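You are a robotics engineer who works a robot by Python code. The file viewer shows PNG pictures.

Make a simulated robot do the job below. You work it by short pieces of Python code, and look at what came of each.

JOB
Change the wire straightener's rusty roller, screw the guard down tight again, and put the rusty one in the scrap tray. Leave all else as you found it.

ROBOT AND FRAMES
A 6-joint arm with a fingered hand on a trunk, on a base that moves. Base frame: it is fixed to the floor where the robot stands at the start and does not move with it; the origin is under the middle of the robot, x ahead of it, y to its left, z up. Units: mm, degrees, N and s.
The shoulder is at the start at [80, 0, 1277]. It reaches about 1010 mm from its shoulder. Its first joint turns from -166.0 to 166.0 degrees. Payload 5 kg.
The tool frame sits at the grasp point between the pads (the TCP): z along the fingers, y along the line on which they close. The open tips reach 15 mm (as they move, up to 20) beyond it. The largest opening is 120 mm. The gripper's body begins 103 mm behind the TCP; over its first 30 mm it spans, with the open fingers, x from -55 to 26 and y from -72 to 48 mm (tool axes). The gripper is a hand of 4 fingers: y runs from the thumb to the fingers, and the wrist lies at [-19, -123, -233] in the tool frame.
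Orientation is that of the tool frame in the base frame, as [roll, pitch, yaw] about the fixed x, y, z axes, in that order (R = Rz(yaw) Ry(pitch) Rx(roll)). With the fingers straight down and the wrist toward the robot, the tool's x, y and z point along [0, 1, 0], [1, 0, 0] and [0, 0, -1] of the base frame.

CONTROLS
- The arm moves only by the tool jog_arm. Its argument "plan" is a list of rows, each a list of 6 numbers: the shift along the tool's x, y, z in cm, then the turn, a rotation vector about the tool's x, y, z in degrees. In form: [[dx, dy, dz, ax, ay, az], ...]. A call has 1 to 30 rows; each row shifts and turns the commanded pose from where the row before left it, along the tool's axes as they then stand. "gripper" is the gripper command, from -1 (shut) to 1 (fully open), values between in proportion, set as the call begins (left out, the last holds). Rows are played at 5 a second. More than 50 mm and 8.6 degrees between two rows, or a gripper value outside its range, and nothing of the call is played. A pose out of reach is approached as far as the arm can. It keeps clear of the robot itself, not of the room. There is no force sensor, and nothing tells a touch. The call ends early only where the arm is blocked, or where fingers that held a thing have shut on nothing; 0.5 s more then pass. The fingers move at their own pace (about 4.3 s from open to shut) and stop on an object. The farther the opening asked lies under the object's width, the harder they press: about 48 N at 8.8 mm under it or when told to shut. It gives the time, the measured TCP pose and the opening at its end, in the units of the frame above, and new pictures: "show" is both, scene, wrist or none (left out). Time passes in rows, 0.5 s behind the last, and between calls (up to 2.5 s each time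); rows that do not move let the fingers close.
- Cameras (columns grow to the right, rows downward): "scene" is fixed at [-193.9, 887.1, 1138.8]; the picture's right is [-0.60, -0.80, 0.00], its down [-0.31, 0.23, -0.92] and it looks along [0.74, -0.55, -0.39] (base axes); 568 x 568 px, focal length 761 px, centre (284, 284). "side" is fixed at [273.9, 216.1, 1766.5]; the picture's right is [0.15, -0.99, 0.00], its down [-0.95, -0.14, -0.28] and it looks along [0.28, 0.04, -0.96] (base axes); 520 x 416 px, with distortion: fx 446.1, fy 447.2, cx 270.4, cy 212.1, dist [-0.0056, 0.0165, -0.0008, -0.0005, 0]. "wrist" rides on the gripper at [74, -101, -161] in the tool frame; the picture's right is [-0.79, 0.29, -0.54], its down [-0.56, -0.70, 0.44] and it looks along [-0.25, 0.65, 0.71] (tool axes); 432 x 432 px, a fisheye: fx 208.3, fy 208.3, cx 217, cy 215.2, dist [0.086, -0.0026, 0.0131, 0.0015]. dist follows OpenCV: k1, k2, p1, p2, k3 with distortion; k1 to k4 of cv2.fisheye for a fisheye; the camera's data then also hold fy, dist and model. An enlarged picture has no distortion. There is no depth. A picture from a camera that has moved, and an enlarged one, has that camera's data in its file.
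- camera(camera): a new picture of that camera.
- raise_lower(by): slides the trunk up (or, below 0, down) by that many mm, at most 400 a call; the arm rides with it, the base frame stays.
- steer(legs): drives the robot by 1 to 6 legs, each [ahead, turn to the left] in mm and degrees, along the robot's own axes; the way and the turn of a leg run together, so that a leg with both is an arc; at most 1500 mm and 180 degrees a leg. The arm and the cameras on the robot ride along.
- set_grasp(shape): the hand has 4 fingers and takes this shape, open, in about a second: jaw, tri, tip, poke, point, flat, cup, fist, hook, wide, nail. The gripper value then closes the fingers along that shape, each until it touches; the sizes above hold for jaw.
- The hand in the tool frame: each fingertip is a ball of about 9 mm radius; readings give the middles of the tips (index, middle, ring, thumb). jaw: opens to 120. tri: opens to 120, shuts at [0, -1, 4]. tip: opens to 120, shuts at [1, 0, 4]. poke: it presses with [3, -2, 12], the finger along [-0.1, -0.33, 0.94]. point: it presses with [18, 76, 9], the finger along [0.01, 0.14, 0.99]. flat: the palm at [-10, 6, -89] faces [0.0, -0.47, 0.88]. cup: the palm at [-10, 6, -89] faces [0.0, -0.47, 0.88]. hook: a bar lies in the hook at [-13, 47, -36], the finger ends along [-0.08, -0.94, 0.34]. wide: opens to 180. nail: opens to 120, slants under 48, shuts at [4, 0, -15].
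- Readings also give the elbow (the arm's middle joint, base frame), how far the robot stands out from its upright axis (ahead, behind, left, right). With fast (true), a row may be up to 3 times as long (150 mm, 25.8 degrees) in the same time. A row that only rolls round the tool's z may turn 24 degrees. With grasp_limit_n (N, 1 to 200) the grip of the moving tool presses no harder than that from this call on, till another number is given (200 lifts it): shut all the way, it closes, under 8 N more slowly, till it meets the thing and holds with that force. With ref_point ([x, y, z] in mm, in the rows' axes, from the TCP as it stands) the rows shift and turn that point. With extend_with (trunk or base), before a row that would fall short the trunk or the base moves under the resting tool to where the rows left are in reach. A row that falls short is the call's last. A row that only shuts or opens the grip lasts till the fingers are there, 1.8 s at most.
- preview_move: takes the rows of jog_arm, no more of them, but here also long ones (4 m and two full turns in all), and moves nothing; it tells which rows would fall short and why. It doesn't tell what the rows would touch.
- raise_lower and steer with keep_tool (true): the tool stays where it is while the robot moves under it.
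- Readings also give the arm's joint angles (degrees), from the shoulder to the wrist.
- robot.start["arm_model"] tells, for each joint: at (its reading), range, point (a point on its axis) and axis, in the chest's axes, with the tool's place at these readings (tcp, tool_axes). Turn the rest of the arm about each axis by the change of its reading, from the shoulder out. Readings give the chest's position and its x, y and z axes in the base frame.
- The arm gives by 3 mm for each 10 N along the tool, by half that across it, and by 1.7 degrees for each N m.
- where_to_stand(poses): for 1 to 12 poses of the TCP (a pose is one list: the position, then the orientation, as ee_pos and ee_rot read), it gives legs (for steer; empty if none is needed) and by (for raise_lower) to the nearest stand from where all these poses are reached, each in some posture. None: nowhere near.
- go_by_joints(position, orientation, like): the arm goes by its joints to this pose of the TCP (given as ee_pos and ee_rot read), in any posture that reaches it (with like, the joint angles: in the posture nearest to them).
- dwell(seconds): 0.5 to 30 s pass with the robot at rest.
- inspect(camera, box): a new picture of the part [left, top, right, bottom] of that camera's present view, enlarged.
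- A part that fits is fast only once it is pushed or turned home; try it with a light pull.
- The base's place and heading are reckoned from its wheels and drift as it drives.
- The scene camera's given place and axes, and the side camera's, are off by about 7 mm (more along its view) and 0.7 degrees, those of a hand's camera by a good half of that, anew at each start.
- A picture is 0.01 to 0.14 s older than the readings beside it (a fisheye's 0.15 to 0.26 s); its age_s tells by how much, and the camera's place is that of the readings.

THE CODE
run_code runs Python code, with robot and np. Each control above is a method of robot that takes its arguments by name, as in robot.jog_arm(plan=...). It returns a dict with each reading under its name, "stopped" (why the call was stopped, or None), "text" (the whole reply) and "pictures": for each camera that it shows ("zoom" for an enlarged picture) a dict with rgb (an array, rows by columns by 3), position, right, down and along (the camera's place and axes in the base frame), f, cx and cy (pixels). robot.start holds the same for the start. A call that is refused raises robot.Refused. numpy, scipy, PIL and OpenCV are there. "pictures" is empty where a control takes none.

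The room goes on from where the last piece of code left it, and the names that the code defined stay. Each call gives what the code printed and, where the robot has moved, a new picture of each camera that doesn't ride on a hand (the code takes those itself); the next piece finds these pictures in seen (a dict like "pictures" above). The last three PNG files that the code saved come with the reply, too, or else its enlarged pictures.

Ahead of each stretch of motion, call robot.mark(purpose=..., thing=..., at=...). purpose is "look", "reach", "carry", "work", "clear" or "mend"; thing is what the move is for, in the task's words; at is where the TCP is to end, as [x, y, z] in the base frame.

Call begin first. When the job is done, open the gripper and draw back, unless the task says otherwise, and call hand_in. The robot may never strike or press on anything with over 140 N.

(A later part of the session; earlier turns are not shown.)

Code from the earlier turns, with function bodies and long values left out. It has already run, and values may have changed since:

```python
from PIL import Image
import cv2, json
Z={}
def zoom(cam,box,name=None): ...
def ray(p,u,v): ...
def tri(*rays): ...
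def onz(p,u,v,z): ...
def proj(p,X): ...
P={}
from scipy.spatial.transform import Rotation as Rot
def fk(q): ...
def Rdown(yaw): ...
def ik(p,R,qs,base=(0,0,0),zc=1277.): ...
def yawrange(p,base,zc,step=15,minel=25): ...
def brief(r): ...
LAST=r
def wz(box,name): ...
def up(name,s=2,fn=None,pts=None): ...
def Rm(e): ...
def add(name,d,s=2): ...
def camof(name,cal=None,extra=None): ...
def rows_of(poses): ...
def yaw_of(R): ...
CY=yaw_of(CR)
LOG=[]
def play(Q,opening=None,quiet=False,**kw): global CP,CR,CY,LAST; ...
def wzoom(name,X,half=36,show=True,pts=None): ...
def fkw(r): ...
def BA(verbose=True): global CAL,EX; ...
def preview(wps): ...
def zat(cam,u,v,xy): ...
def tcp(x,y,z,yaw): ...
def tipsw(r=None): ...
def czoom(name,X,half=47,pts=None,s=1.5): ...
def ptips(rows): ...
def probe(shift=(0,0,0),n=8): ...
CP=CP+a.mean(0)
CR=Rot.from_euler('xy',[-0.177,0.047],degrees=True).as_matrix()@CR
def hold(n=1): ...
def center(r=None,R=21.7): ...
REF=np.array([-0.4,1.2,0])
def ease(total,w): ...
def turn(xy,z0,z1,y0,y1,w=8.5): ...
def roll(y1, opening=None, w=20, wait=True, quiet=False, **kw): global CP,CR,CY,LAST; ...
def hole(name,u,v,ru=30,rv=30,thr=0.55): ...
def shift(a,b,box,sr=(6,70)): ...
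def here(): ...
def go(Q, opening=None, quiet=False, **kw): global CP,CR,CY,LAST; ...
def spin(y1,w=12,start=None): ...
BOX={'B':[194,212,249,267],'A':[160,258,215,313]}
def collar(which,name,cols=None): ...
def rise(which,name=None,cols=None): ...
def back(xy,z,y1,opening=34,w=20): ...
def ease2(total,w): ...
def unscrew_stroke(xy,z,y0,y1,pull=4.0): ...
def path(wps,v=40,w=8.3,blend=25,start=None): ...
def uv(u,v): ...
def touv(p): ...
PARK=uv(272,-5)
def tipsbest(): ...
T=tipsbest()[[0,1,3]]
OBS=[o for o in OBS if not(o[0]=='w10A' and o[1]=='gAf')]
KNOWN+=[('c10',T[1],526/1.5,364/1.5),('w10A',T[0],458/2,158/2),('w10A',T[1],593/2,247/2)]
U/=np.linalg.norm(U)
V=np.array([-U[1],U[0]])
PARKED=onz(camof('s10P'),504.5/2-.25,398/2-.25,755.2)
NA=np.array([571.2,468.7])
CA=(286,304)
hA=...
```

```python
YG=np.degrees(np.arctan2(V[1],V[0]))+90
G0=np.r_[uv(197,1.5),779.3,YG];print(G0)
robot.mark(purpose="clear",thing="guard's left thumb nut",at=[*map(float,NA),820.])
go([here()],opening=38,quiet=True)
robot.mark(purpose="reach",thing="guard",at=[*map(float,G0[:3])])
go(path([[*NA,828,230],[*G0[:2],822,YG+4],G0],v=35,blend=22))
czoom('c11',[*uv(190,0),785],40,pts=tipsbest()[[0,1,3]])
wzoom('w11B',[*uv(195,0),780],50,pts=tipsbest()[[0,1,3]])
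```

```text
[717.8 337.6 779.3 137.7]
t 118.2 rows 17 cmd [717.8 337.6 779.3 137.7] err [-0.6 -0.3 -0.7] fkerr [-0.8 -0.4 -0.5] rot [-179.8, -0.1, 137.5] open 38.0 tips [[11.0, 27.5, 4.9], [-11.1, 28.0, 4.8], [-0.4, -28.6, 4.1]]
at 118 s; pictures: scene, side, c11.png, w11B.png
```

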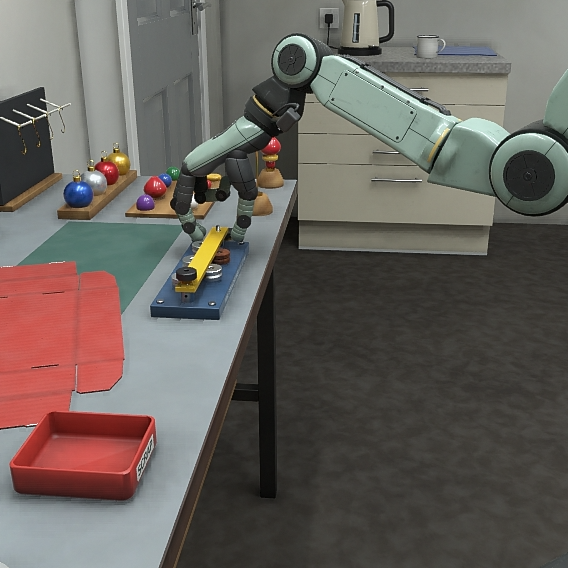

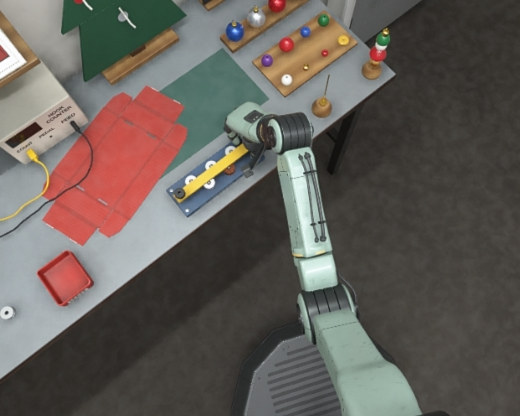

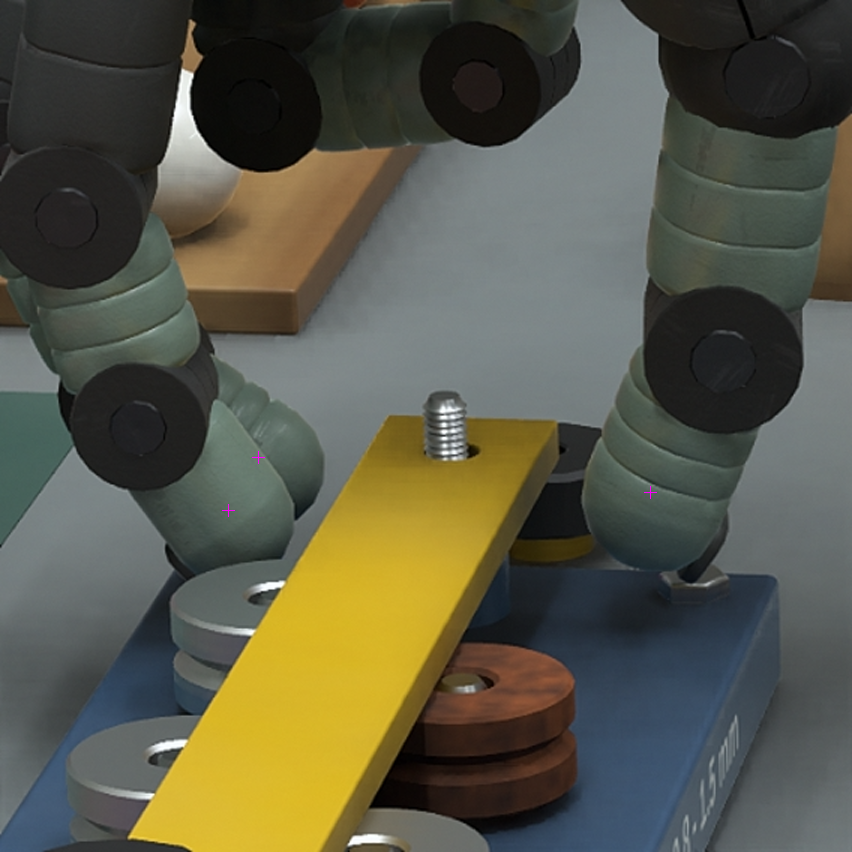

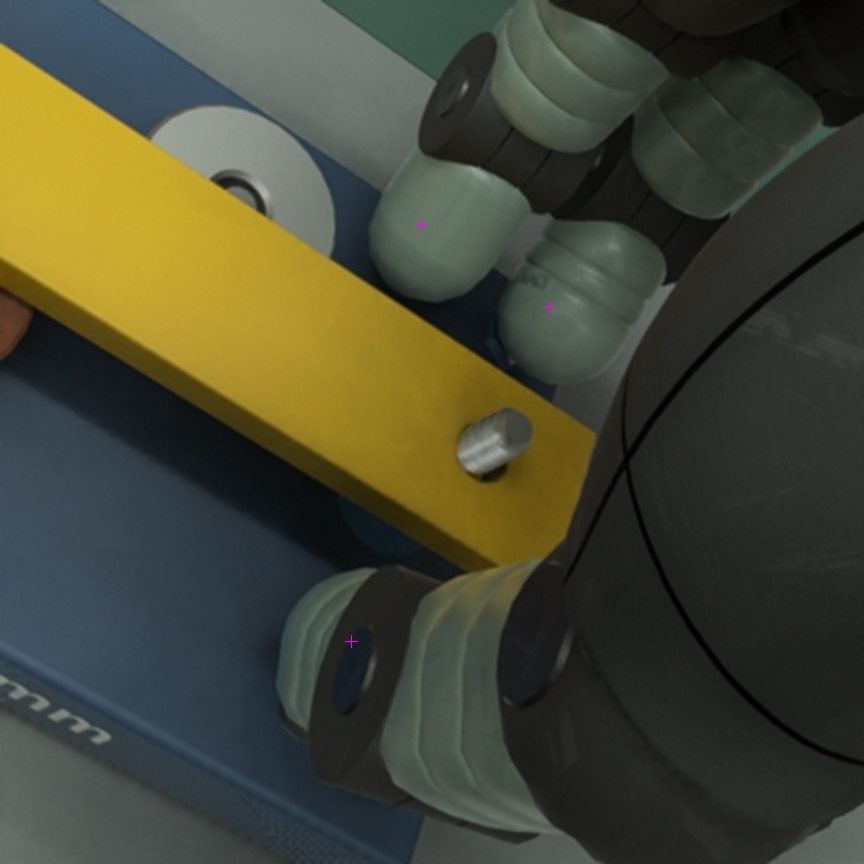

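```python
def go6(Q,opening=None,quiet=False,**kw):
    global CP,CR,CY,LAST
    p,R=CP+CR@REF,CR.copy();rows=[]
    for p2,R2 in Q:
        rows.append([float(round(a,6))+0. for a in np.r_[R.T@(p2-p)/10,np.degrees(Rot.from_matrix(R.T@R2).as_rotvec())]]);p,R=p2,R2
    if opening is not None: kw['gripper']=float(opening/60-1)
    r=robot.jog_arm(plan=rows,ref_point=[float(a) for a in REF],**kw);LAST=r
    CR=R;CP=p-R@REF;CY=float(yaw_of(R)%360);LOG.append((CP.copy(),CY,{k:v for k,v in r.items() if k!='pictures'}))
    if not quiet or r['stopped']:
        print('t',r['time_s'],'rows',len(rows),'cmd',here(),'err',np.array(r['ee_pos'])-CP,'fkerr',fkw(r)[0]-CP,'rot',r['ee_rot'],'open',r['opening'],'tips',[r['fingertips'][i] for i in(0,1,3)])
    if r['stopped']: print(r['text']); raise RuntimeError('stopped')
    return r
HA=np.r_[NA,773.]
def gpose(tilt,swing,G=None):
    G=G0 if G is None else G
    H=HA-8*np.r_[U,0];Rt=Rot.from_rotvec(-np.radians(tilt)*np.r_[V,0]).as_matrix();Rs=Rot.from_euler('z',swing,degrees=True).as_matrix()
    p=H+Rt@(G[:3]-H);p=HA+Rs@(p-HA);return p,Rs@Rt@Rdown(G[3])
robot.mark(purpose="work",thing="guard (lift its end off the stud)",at=[*map(float,gpose(4.5,0)[0])])
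go6([gpose(0,0)]+[gpose(t,0) for t in (0.5,1.4,2.4,3.4,4.1,4.5)],opening=10,grasp_limit_n=20)
czoom('c12',[*uv(190,0),785],40)
zoom("scene",BOX['A'],'c_tmp');up('c_tmp',1)
wzoom('w12B',[*uv(195,0),790],50)
```

```text
t 120.5 rows 7 cmd [716.9 338.3 795.3 137.7] err [ 0.2 -0.9 -1.5] fkerr [ 0.2 -0.3 -0.7] rot [180.0, 4.5, 137.6] open 21.3 tips [[11.3, 18.6, 4.3], [-12.0, 19.3, 4.6], [0.1, -18.7, 3.3]]
at 121 s; pictures: scene, side, c12.png, c_tmp.png, w12B.png
```

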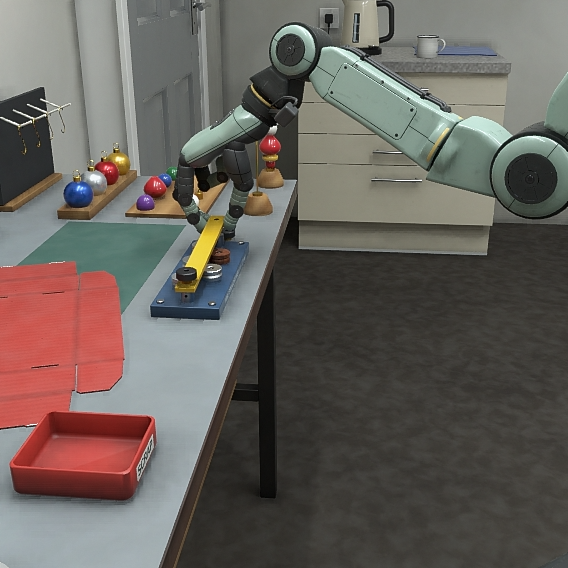

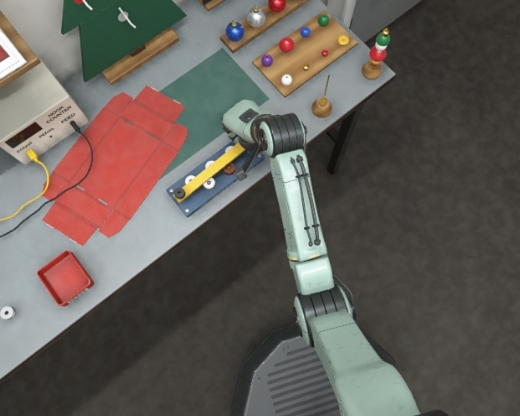

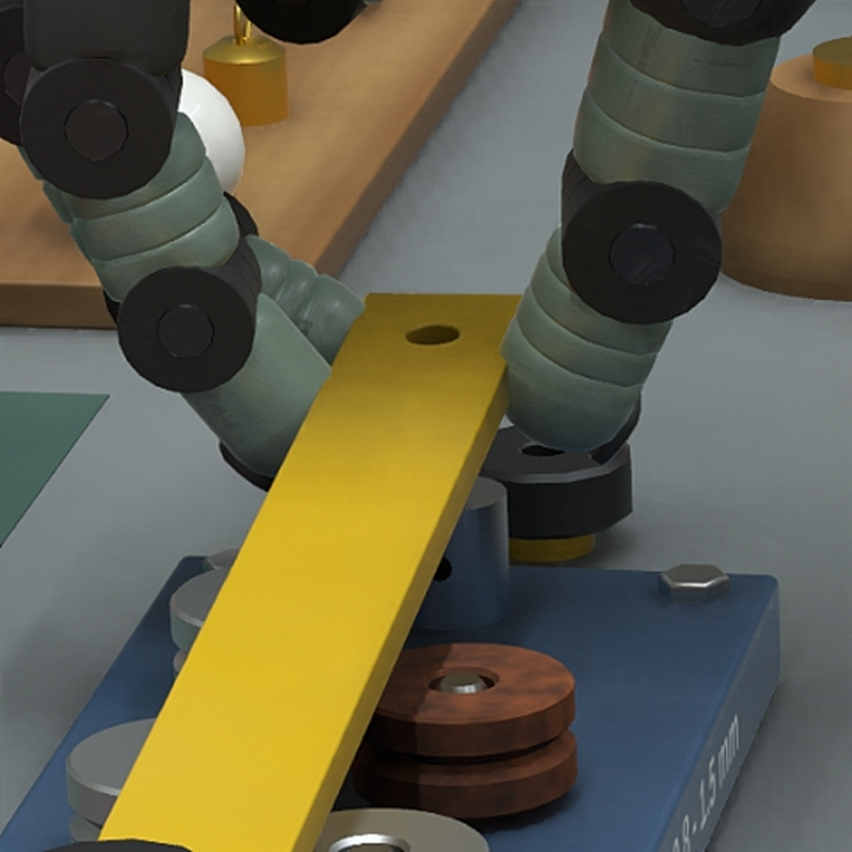

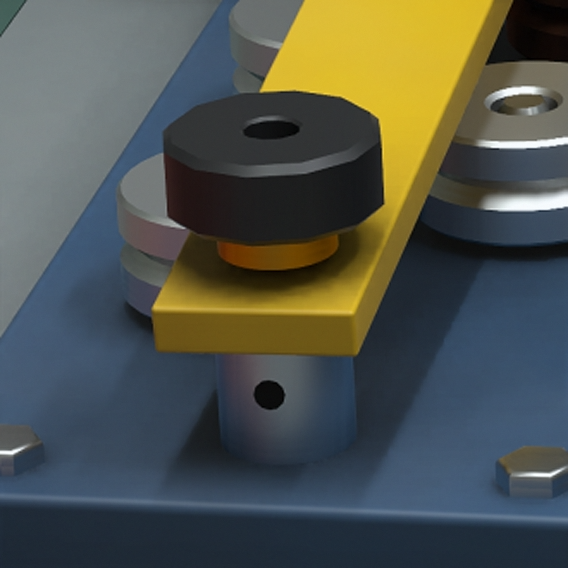

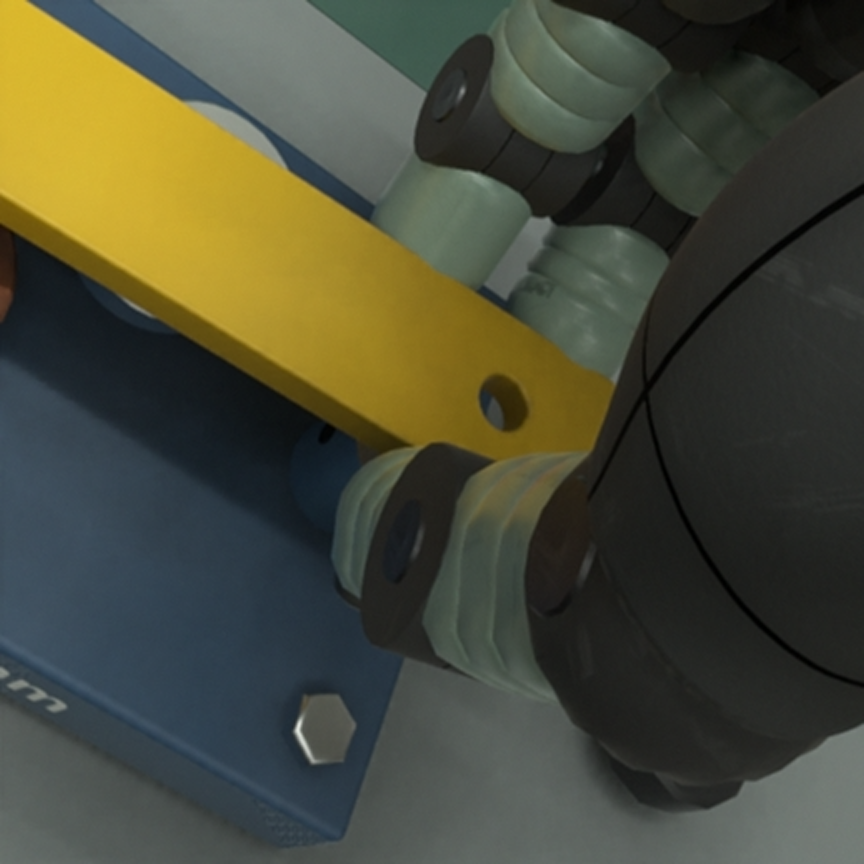

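```python
def onu(cam,u_,v_,ucoord):
    o,d=ray(cam,u_,v_);t=(ucoord-(o[:2]-P['nutA'][:2])@U)/(d[:2]@U);x=o+t*d;return np.r_[touv(x),x[2]]
UB=touv(P['nutB'])[0];print(UB)
with np.printoptions(precision=2):
    print('stud top',onu(camof('c11'),445/1.5-.17,396/1.5-.17,UB),'hole before',onu(camof('c11'),452/1.5-.17,452/1.5-.17,UB))
    print('hole now',onu(camof('c12'),432.5/1.5-.17,335/1.5-.17,UB-1))
    print('thumb bottom',onu(camof('c12'),570/1.5,451/1.5,193))
    x,e=tri(ray(camof('c12'),432.5/1.5-.17,335/1.5-.17),ray(camof('w12B'),503.5/2-.25,402.5/2-.25));print(touv(x),x,e)
```

```text
200.73539903421988
stud top [200.74  -0.15 786.19] hole before [200.74  -0.84 778.15]
hole now [199.74   1.08 795.2 ]
thumb bottom [193.   -18.73 781.5 ]
[201.03   2.11] [721.17 335.32 795.29] [0.92, 0.92]
at 121 s; pictures: none, as the robot has not moved
```

```python
robot.mark(purpose="work",thing="guard (rest it on the stud, shift the grip)",at=[*map(float,gpose(3.4,1.0)[0])])
go6([gpose(4.4,.6),gpose(4.1,1.0),gpose(3.6,1.0),gpose(3.35,1.0)],grasp_limit_n=8)
G1=np.r_[uv(183,1.7),779.3,YG]
a0=gpose(3.35,1.0);a1=gpose(3.62,1.3,G1)
def lerp6(a,b,ss):
    rv=Rot.from_matrix(a[1].T@b[1]).as_rotvec();return [(a[0]+(b[0]-a[0])*s,a[1]@Rot.from_rotvec(rv*s).as_matrix()) for s in ss]
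go6([a0]+lerp6(a0,a1,(.25,.7,1)),opening=34)
czoom('c13',[*uv(190,0),785],40,pts=tipsbest()[[0,1,3]])
wzoom('w13B',[*uv(195,0),790],50)
```

```text
t 121.6 rows 4 cmd [719.5 340.6 791.2 138.7] err [ 0.4 -0.2  0.1] fkerr [-0.3 -0.6  0.3] rot [-179.8, 3.7, 138.6] open 21.2 tips [[11.2, 19.0, 5.0], [-12.0, 19.7, 4.5], [0.1, -18.7, 3.3]]
t 123.9 rows 4 cmd [709.7 350.8 791.3 139. ] err [-0.3 -1.3 -0.8] fkerr [-0.9 -0.8 -1.6] rot [-179.9, 3.7, 138.9] open 33.4 tips [[11.6, 25.7, 4.6], [-11.9, 26.3, 4.9], [0.2, -27.2, 4.5]]
at 124 s; pictures: scene, side, c13.png, w13B.png
```

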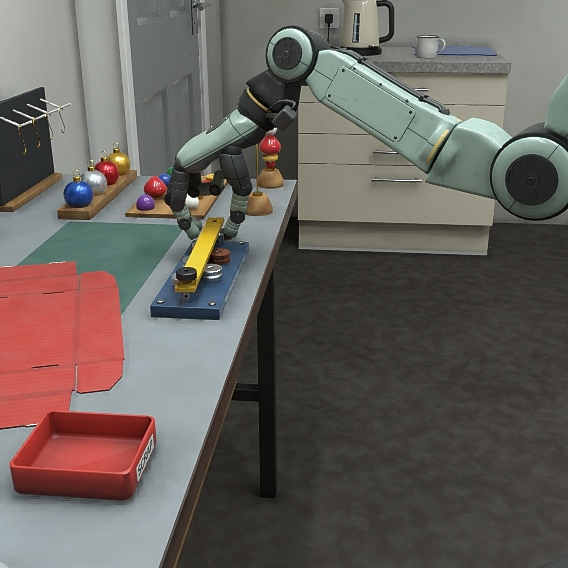

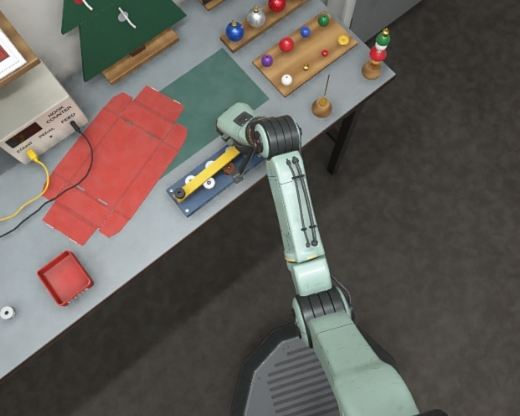

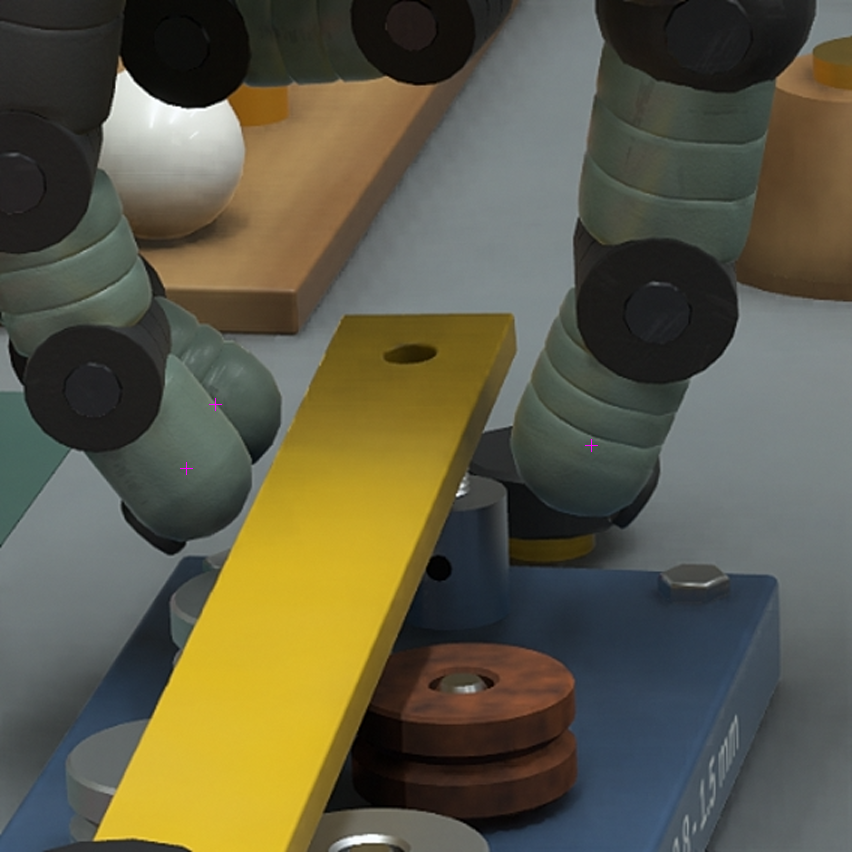

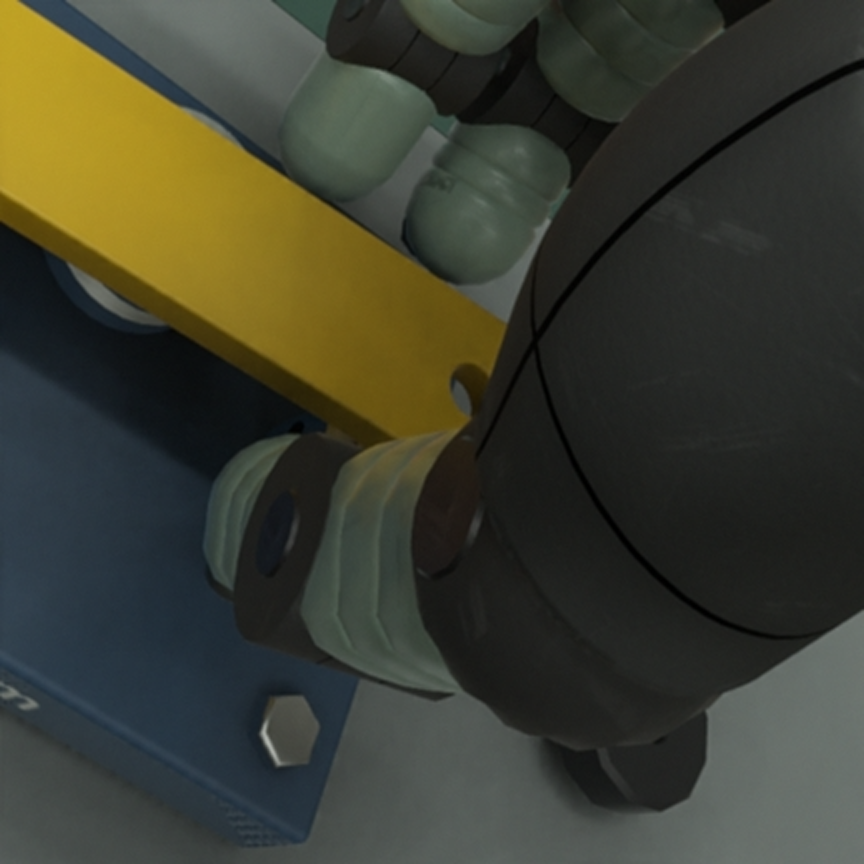

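```python
SW=16.2
robot.mark(purpose="work",thing="guard (swing aside)",at=[*map(float,gpose(-.3,SW,G1)[0])])
go6([a1]+[gpose(t,s,G1) for t,s in [(4.1,1.4),(4.4,2.5),(4.4,5),(4.4,8),(4.2,11),(3.8,13.7),(3.0,15.5),(1.8,SW),(.7,SW),(0,SW),(-.3,SW)]],opening=10,grasp_limit_n=15)
czoom('c14',[*uv(150,20),780],50)
wzoom('w14R',P['rusty']+np.r_[U*15,0],60,pts=[P['rusty'],P['rollFB']])
```

```text
t 127.2 rows 12 cmd [736.1 390.  778.3 153.9] err [ 1.9 -1.9 -1.5] fkerr [ 0.1 -0.6 -2.3] rot [179.7, -0.3, 153.9] open 22.5 tips [[12.3, 19.3, 4.3], [-10.6, 19.1, 3.7], [-0.6, -19.1, 2.2]]
at 127 s; pictures: scene, side, c14.png, w14R.png
```

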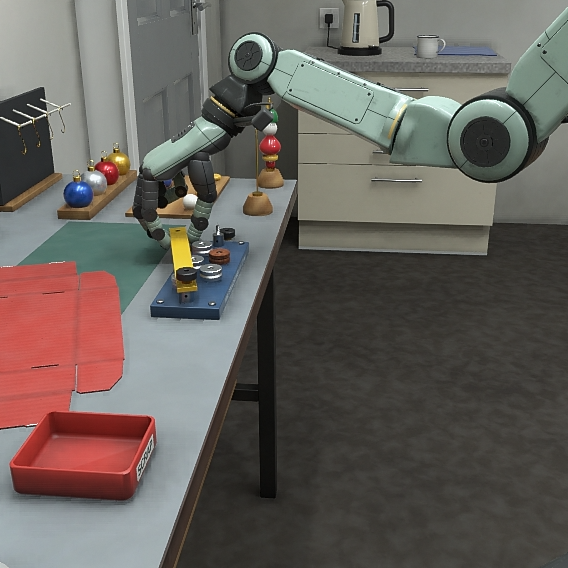

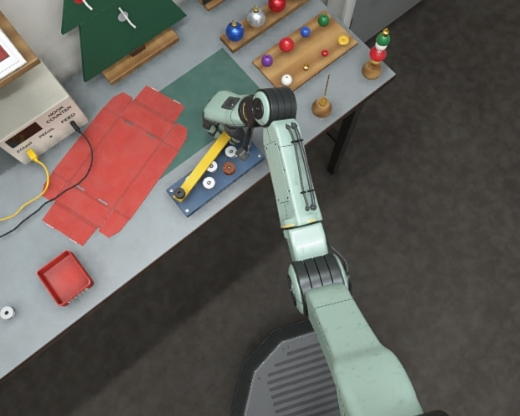

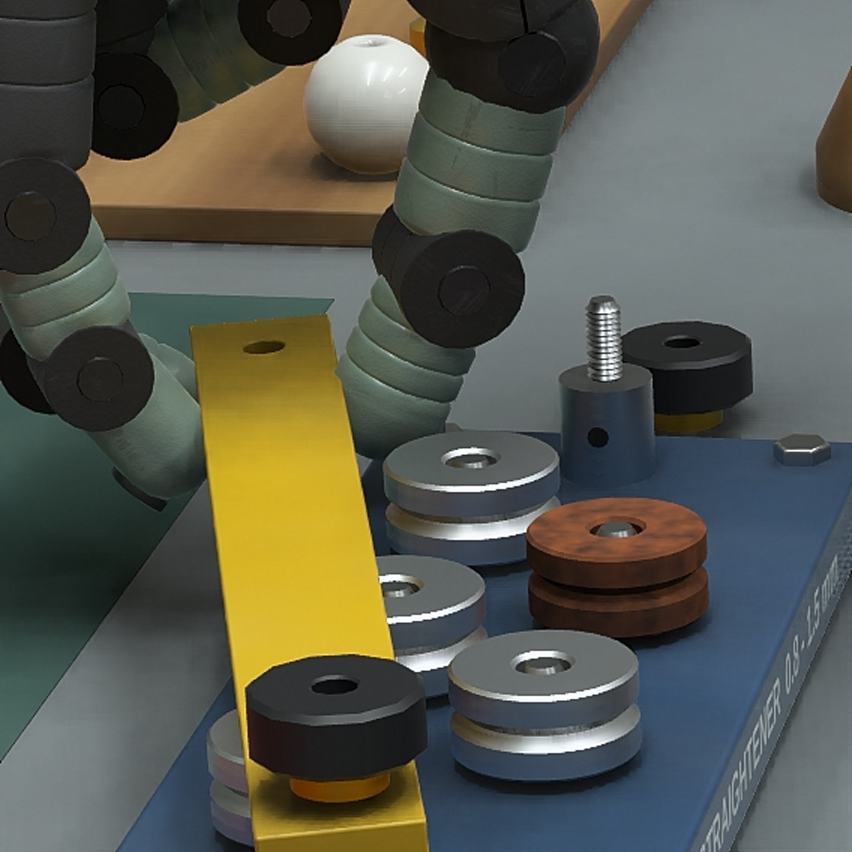

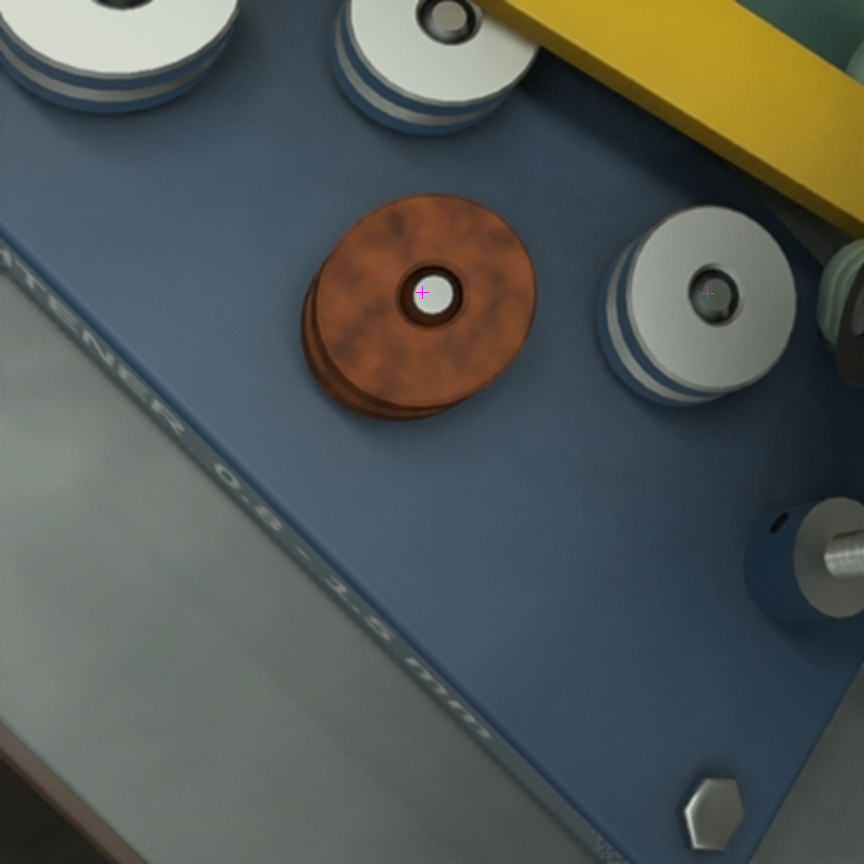

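```python
RU=P['rusty'][:2]+np.array([0.2,-0.1]);YR=YG-100
wps=[[*here()[:2],812,CY-8],[*(RU-1.2*V),808,YR+3],[*(RU-1.2*V),790,YR],[*(RU-1.0*V),772.6,YR]]
print(preview(wps))
robot.mark(purpose="clear",thing="guard",at=[*map(float,here()[:2]),812.])
go6([gpose(-.3,SW,G1)],opening=31,quiet=True)
robot.mark(purpose="reach",thing="rusty roller",at=[*map(float,RU),772.6])
Q=path(wps[:3],v=25,blend=15)+[np.r_[RU-1.2*V,z,YR] for z in(785,779.5,775,772.6)]
go(Q,opening=34)
czoom('c15',[*uv(130,0),778],45,pts=tipsbest()[[0,1,3]])
wzoom('w15R',P['rusty'],55,pts=[P['rusty'],P['rollFB']])
```

```text
every row is in reach
fingertips at the last pose, as now bent (base frame): [[679.0, 361.0, 767.0], [661.0, 347.0, 767.0], [628.0, 353.0, 849.0], [646.0, 384.0, 768.0]]
t 133.7 rows 23 cmd [656.8 369.  772.6  37.7] err [ 0.8  0.7 -0.8] fkerr [ 0.4  0.2 -1. ] rot [-179.7, -0.1, 37.7] open 33.6 tips [[11.3, 25.9, 5.4], [-11.3, 26.5, 4.4], [-0.1, -26.3, 4.5]]
at 134 s; pictures: scene, side, c15.png, w15R.png
```

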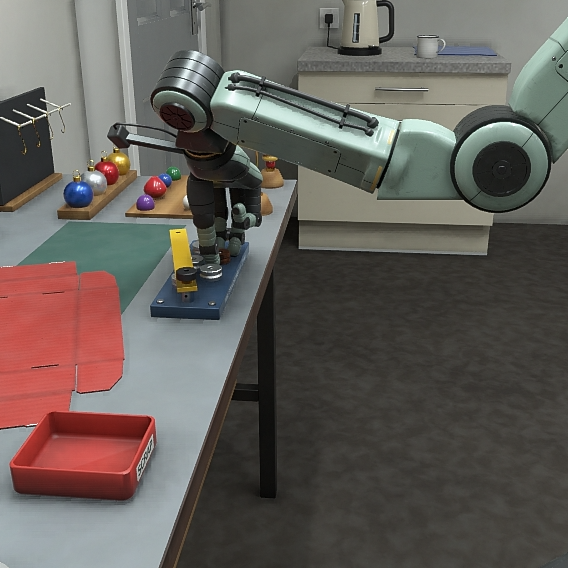

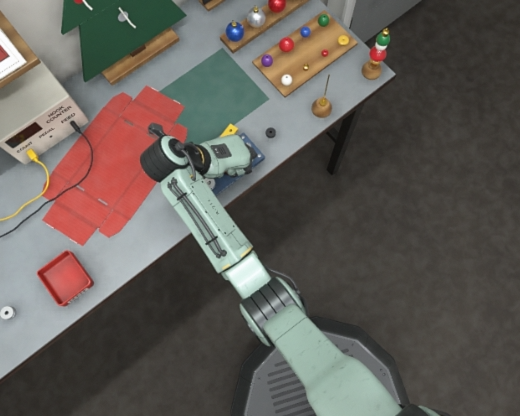

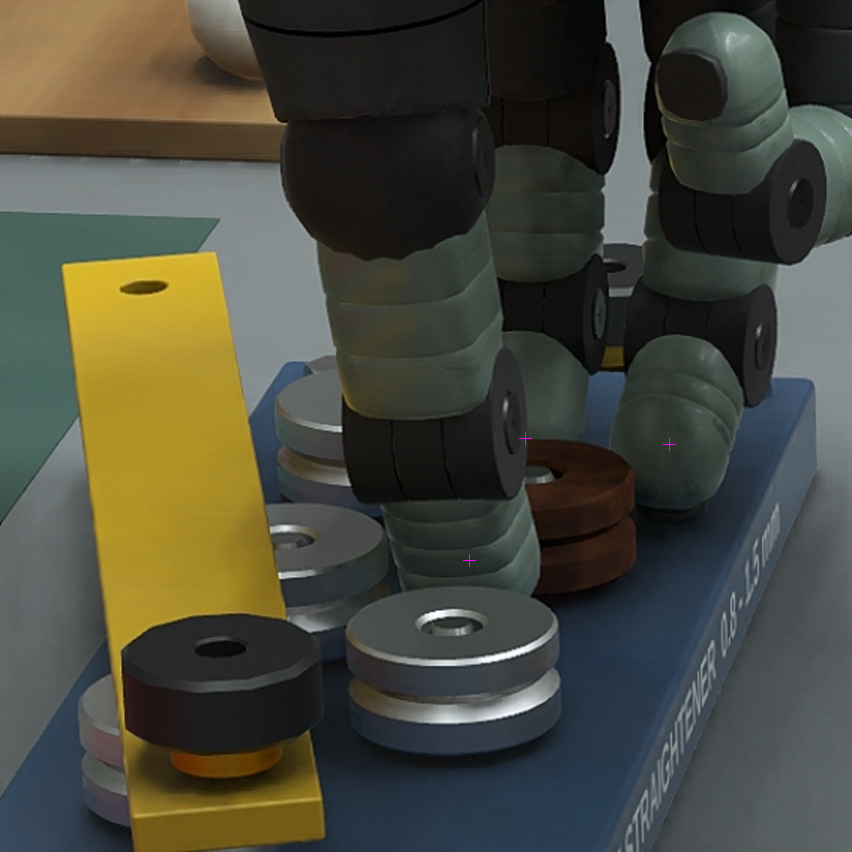

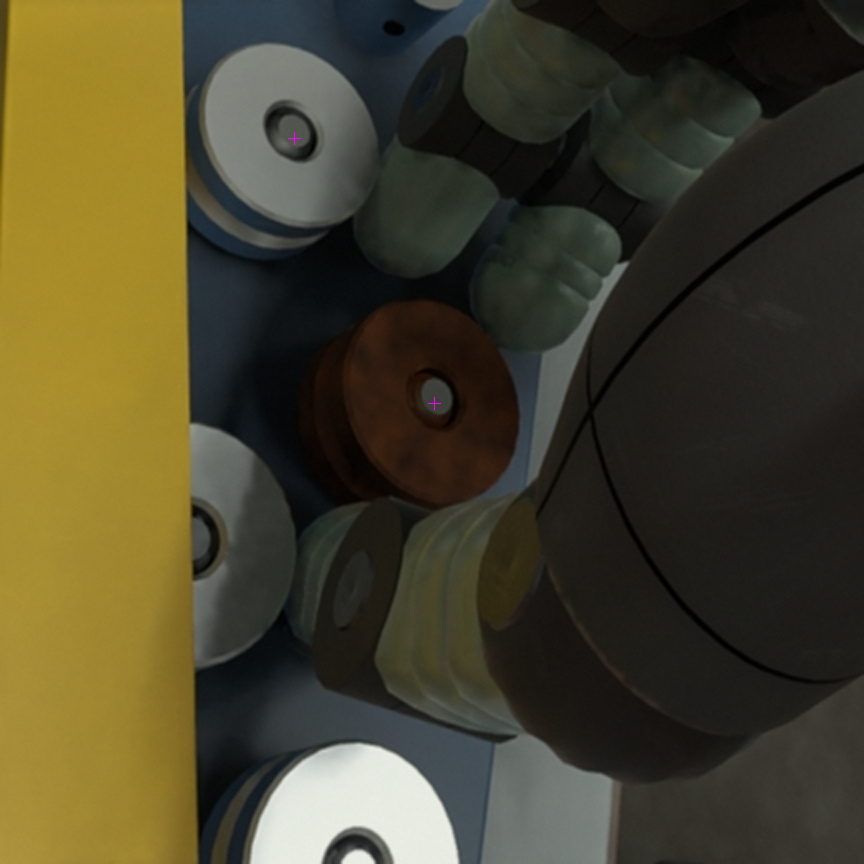

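```python
go([here()],opening=10,grasp_limit_n=15);print(center())
wzoom('w16R',P['rusty'],55,pts=[P['rusty'],P['rollFB']])
cs,cc=camof('s_tray'),camof('c_tray')
for a_,b_ in [((281,43),(152,96)),((157,136),(30,256)),((254,275),(385,283)),((380,181),(462,110))]:
    x,e=tri(ray(cs,*a_),ray(cc,*b_));print(x,touv(x),e)
for a_ in [(220,89),(205,205),(317,227),(332,112)]: print('side mid',touv(onz(cs,*a_,770)))
NEW=onz(camof('s_new'),48,204,756);print(NEW,touv(NEW))
```

```text
t 135.0 rows 1 cmd [656.8 369.  772.6  37.7] err [-0.3  1.3 -1.4] fkerr [ 0.   0.8 -0.8] rot [-179.7, -0.1, 37.7] open 19.4 tips [[11.1, 18.7, 5.7], [-11.6, 18.5, 4.6], [0.1, -19.5, 4.2]]
(array([-0.1,  1.2]), np.float64(20.74), array([656.8, 370.4, 766.4]))
[405.3 703.1 767. ] [-280.    61.8] [0.6, 0.6]
[346.8 756.7 766.9] [-359.4   62. ] [0.56, 0.56]
[282.7 685.2 765.5] [-358.8  -33.9] [0.4, 0.4]
[341.  631.9 767.7] [-279.8  -34.2] [1.45, 1.45]
side mid [-318.6   60.4]
side mid [-357.9   12. ]
side mid [-318.2  -35.8]
side mid [-278.6   11.2]
[251.7 803.1 756. ] [-461.    32.5]
at 135 s; pictures: scene, side, w16R.png
```

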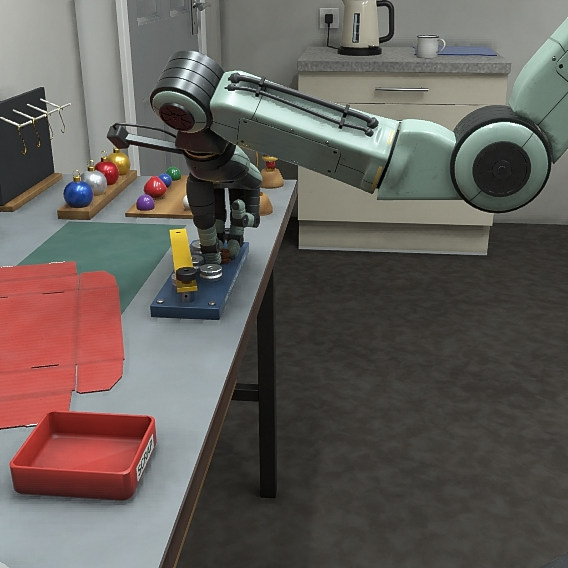

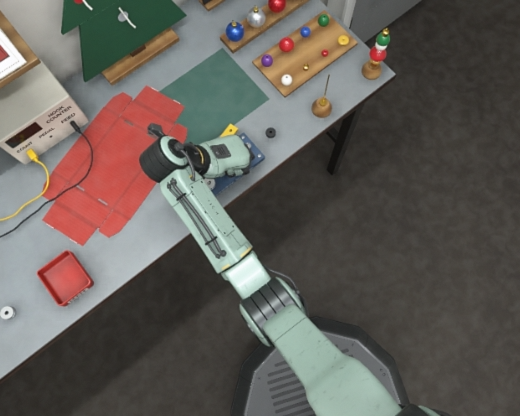

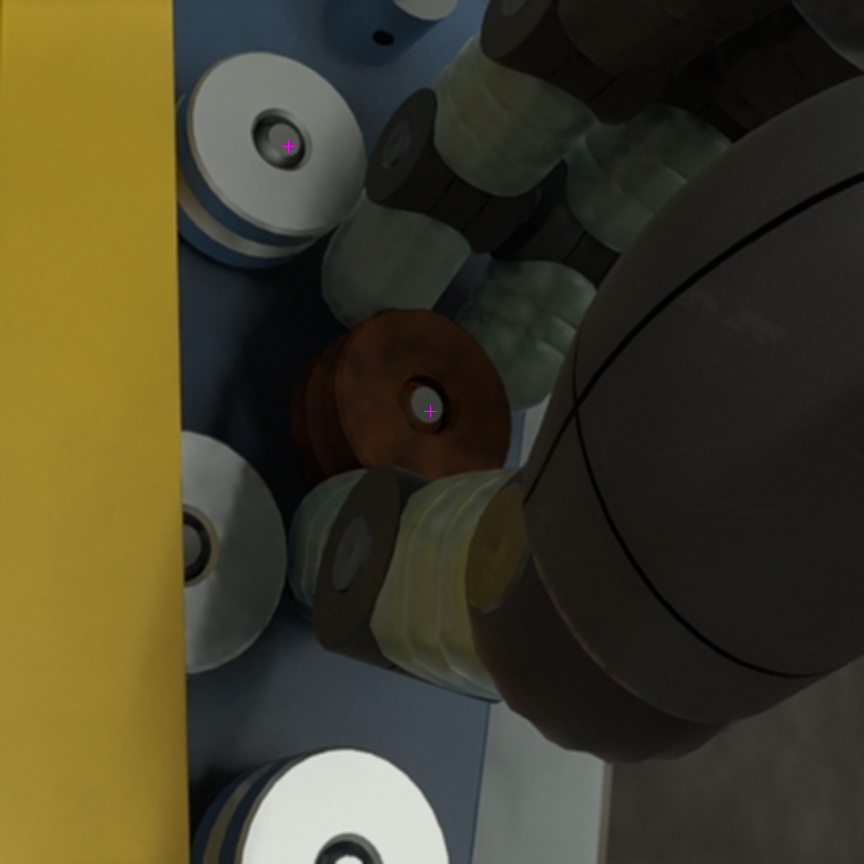

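```python
TR=uv(-319,7.7)
wps=[[*RU,832,YR+18],[*uv(-250,5),835,YG-5],[*TR,815,YG],[*TR,790,YG]]
print(preview(wps))
robot.mark(purpose="carry",thing="rusty roller (to the scrap tray)",at=[*map(float,TR),763.])
h=here();lift=[np.r_[h[:2]+0.7*V,z,YR] for z in (775.5,780,786,793)]
go(lift,quiet=True) if False else None
Q=lift+path(wps,v=42,blend=30,start=lift[-1]);print(len(Q))
go(Q)
print(center())
czoom('c17',[*TR,775],95,pts=tipsbest()[[0,1,3]])
Z['w17']=robot.camera(camera="wrist")['pictures']['wrist'];up('w17',pts=proj(camof('w17'),[NEW]))
zoom("scene",[194,228,249,283],'c_pin');up('c_pin',1.5,pts=proj(camof('c_pin'),[P['rusty']]))
```

```text
every row is in reach
fingertips at the last pose, as now bent (base frame): [[346.0, 711.0, 784.0], [363.0, 696.0, 785.0], [360.0, 662.0, 861.0], [327.0, 675.0, 785.0]]
23
t 140.0 rows 23 cmd [340.1 689.3 790.  137.7] err [ 1.2 -1.  -1.4] fkerr [ 1.9 -0.9 -1.9] rot [-180.0, 0.0, 137.5] open 19.4 tips [[12.1, 18.7, 5.4], [-10.6, 18.5, 4.4], [-1.2, -19.5, 3.4]]
(array([0.9, 1.2]), np.float64(20.79), array([340.3, 689.1, 784.2]))
at 140 s; pictures: scene, side, c17.png, w17.png, c_pin.png
```

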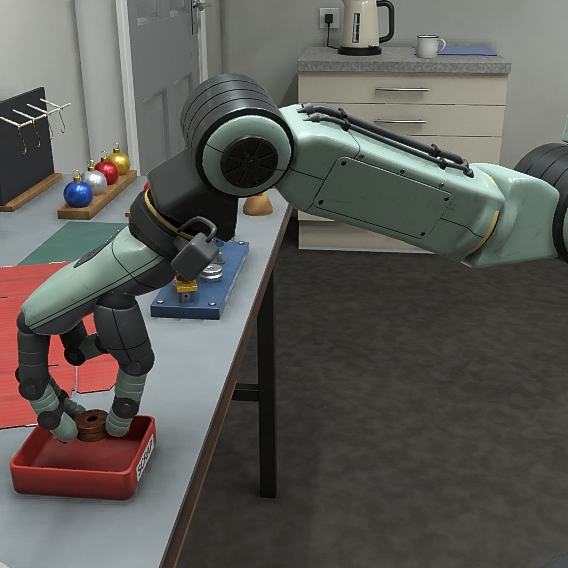

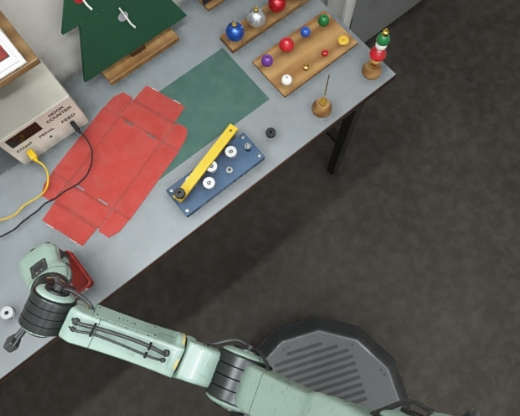

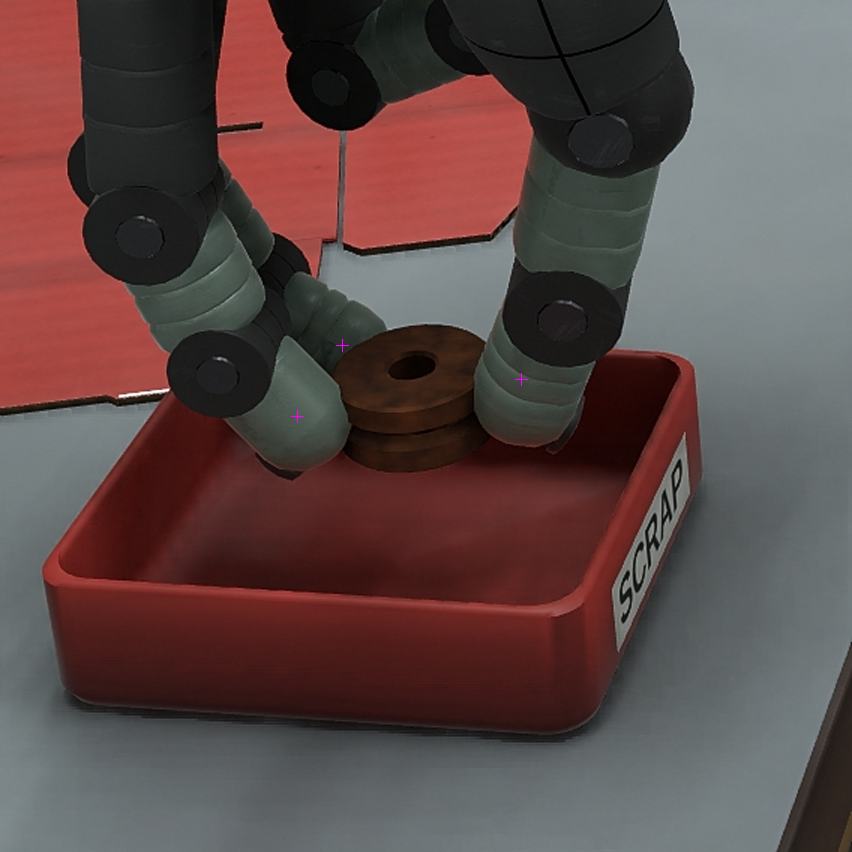

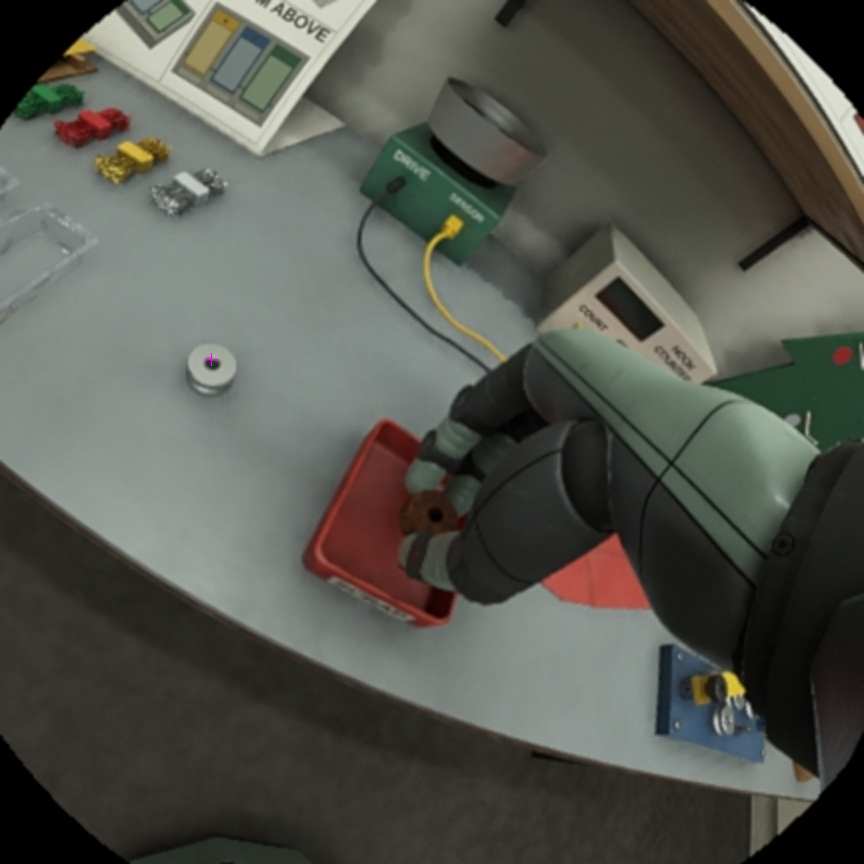

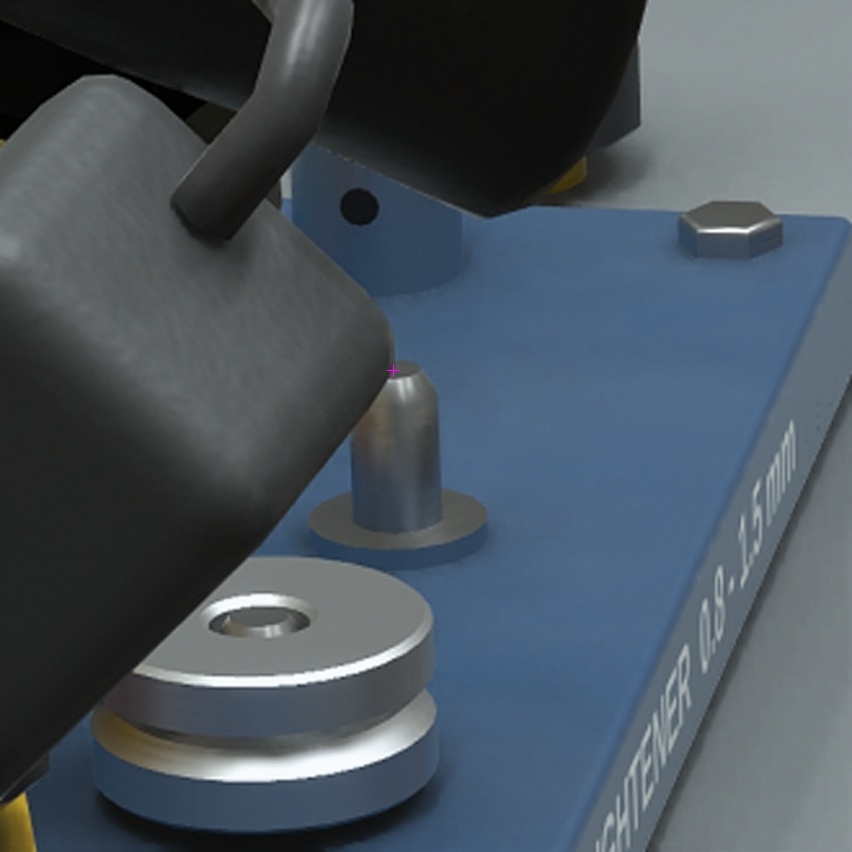

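```python
def circ(c,r,n=(0,0,1),k=48):
    n=np.array(n,float);n/=np.linalg.norm(n);a=np.cross(n,[0,1,0]);a/=np.linalg.norm(a);b=np.cross(n,a)
    t=np.linspace(0,2*np.pi,k,endpoint=False);return np.array(c)+r*(np.outer(np.cos(t),a)+np.outer(np.sin(t),b))
def over(name,pts,s=2,gamma=.7):
    im=(255*(Z[name]['rgb']/255.)**gamma).astype(np.uint8);im=cv2.resize(im,None,fx=s,fy=s,interpolation=cv2.INTER_CUBIC)
    for u,v in proj(camof(name),pts): cv2.circle(im,(int(round((u+.5)*s-.5)),int(round((v+.5)*s-.5))),1,(0,255,255),-1)
    Image.fromarray(im).save(name+'.png')
c0=center()[2]
wzoom('w17R',c0+[0,0,3],36,show=False);wzoom('w17N',NEW,36,show=False)
czoom('c17R',c0,48)
ct=zat(camof('c17'),413/1.5,365/1.5,c0);print(ct)
for n,s in(('w17R',2),('c17R',1.5)): over(n,np.vstack([circ(ct,14.2),circ(ct-[0,0,13.3],15)]),s)
over('w17N',np.vstack([circ(NEW-[0,0,2],14.2)]))
```

```text
[340.1 688.4 788.1]
at 140 s; pictures: w17R.png, c17R.png, w17N.png
```

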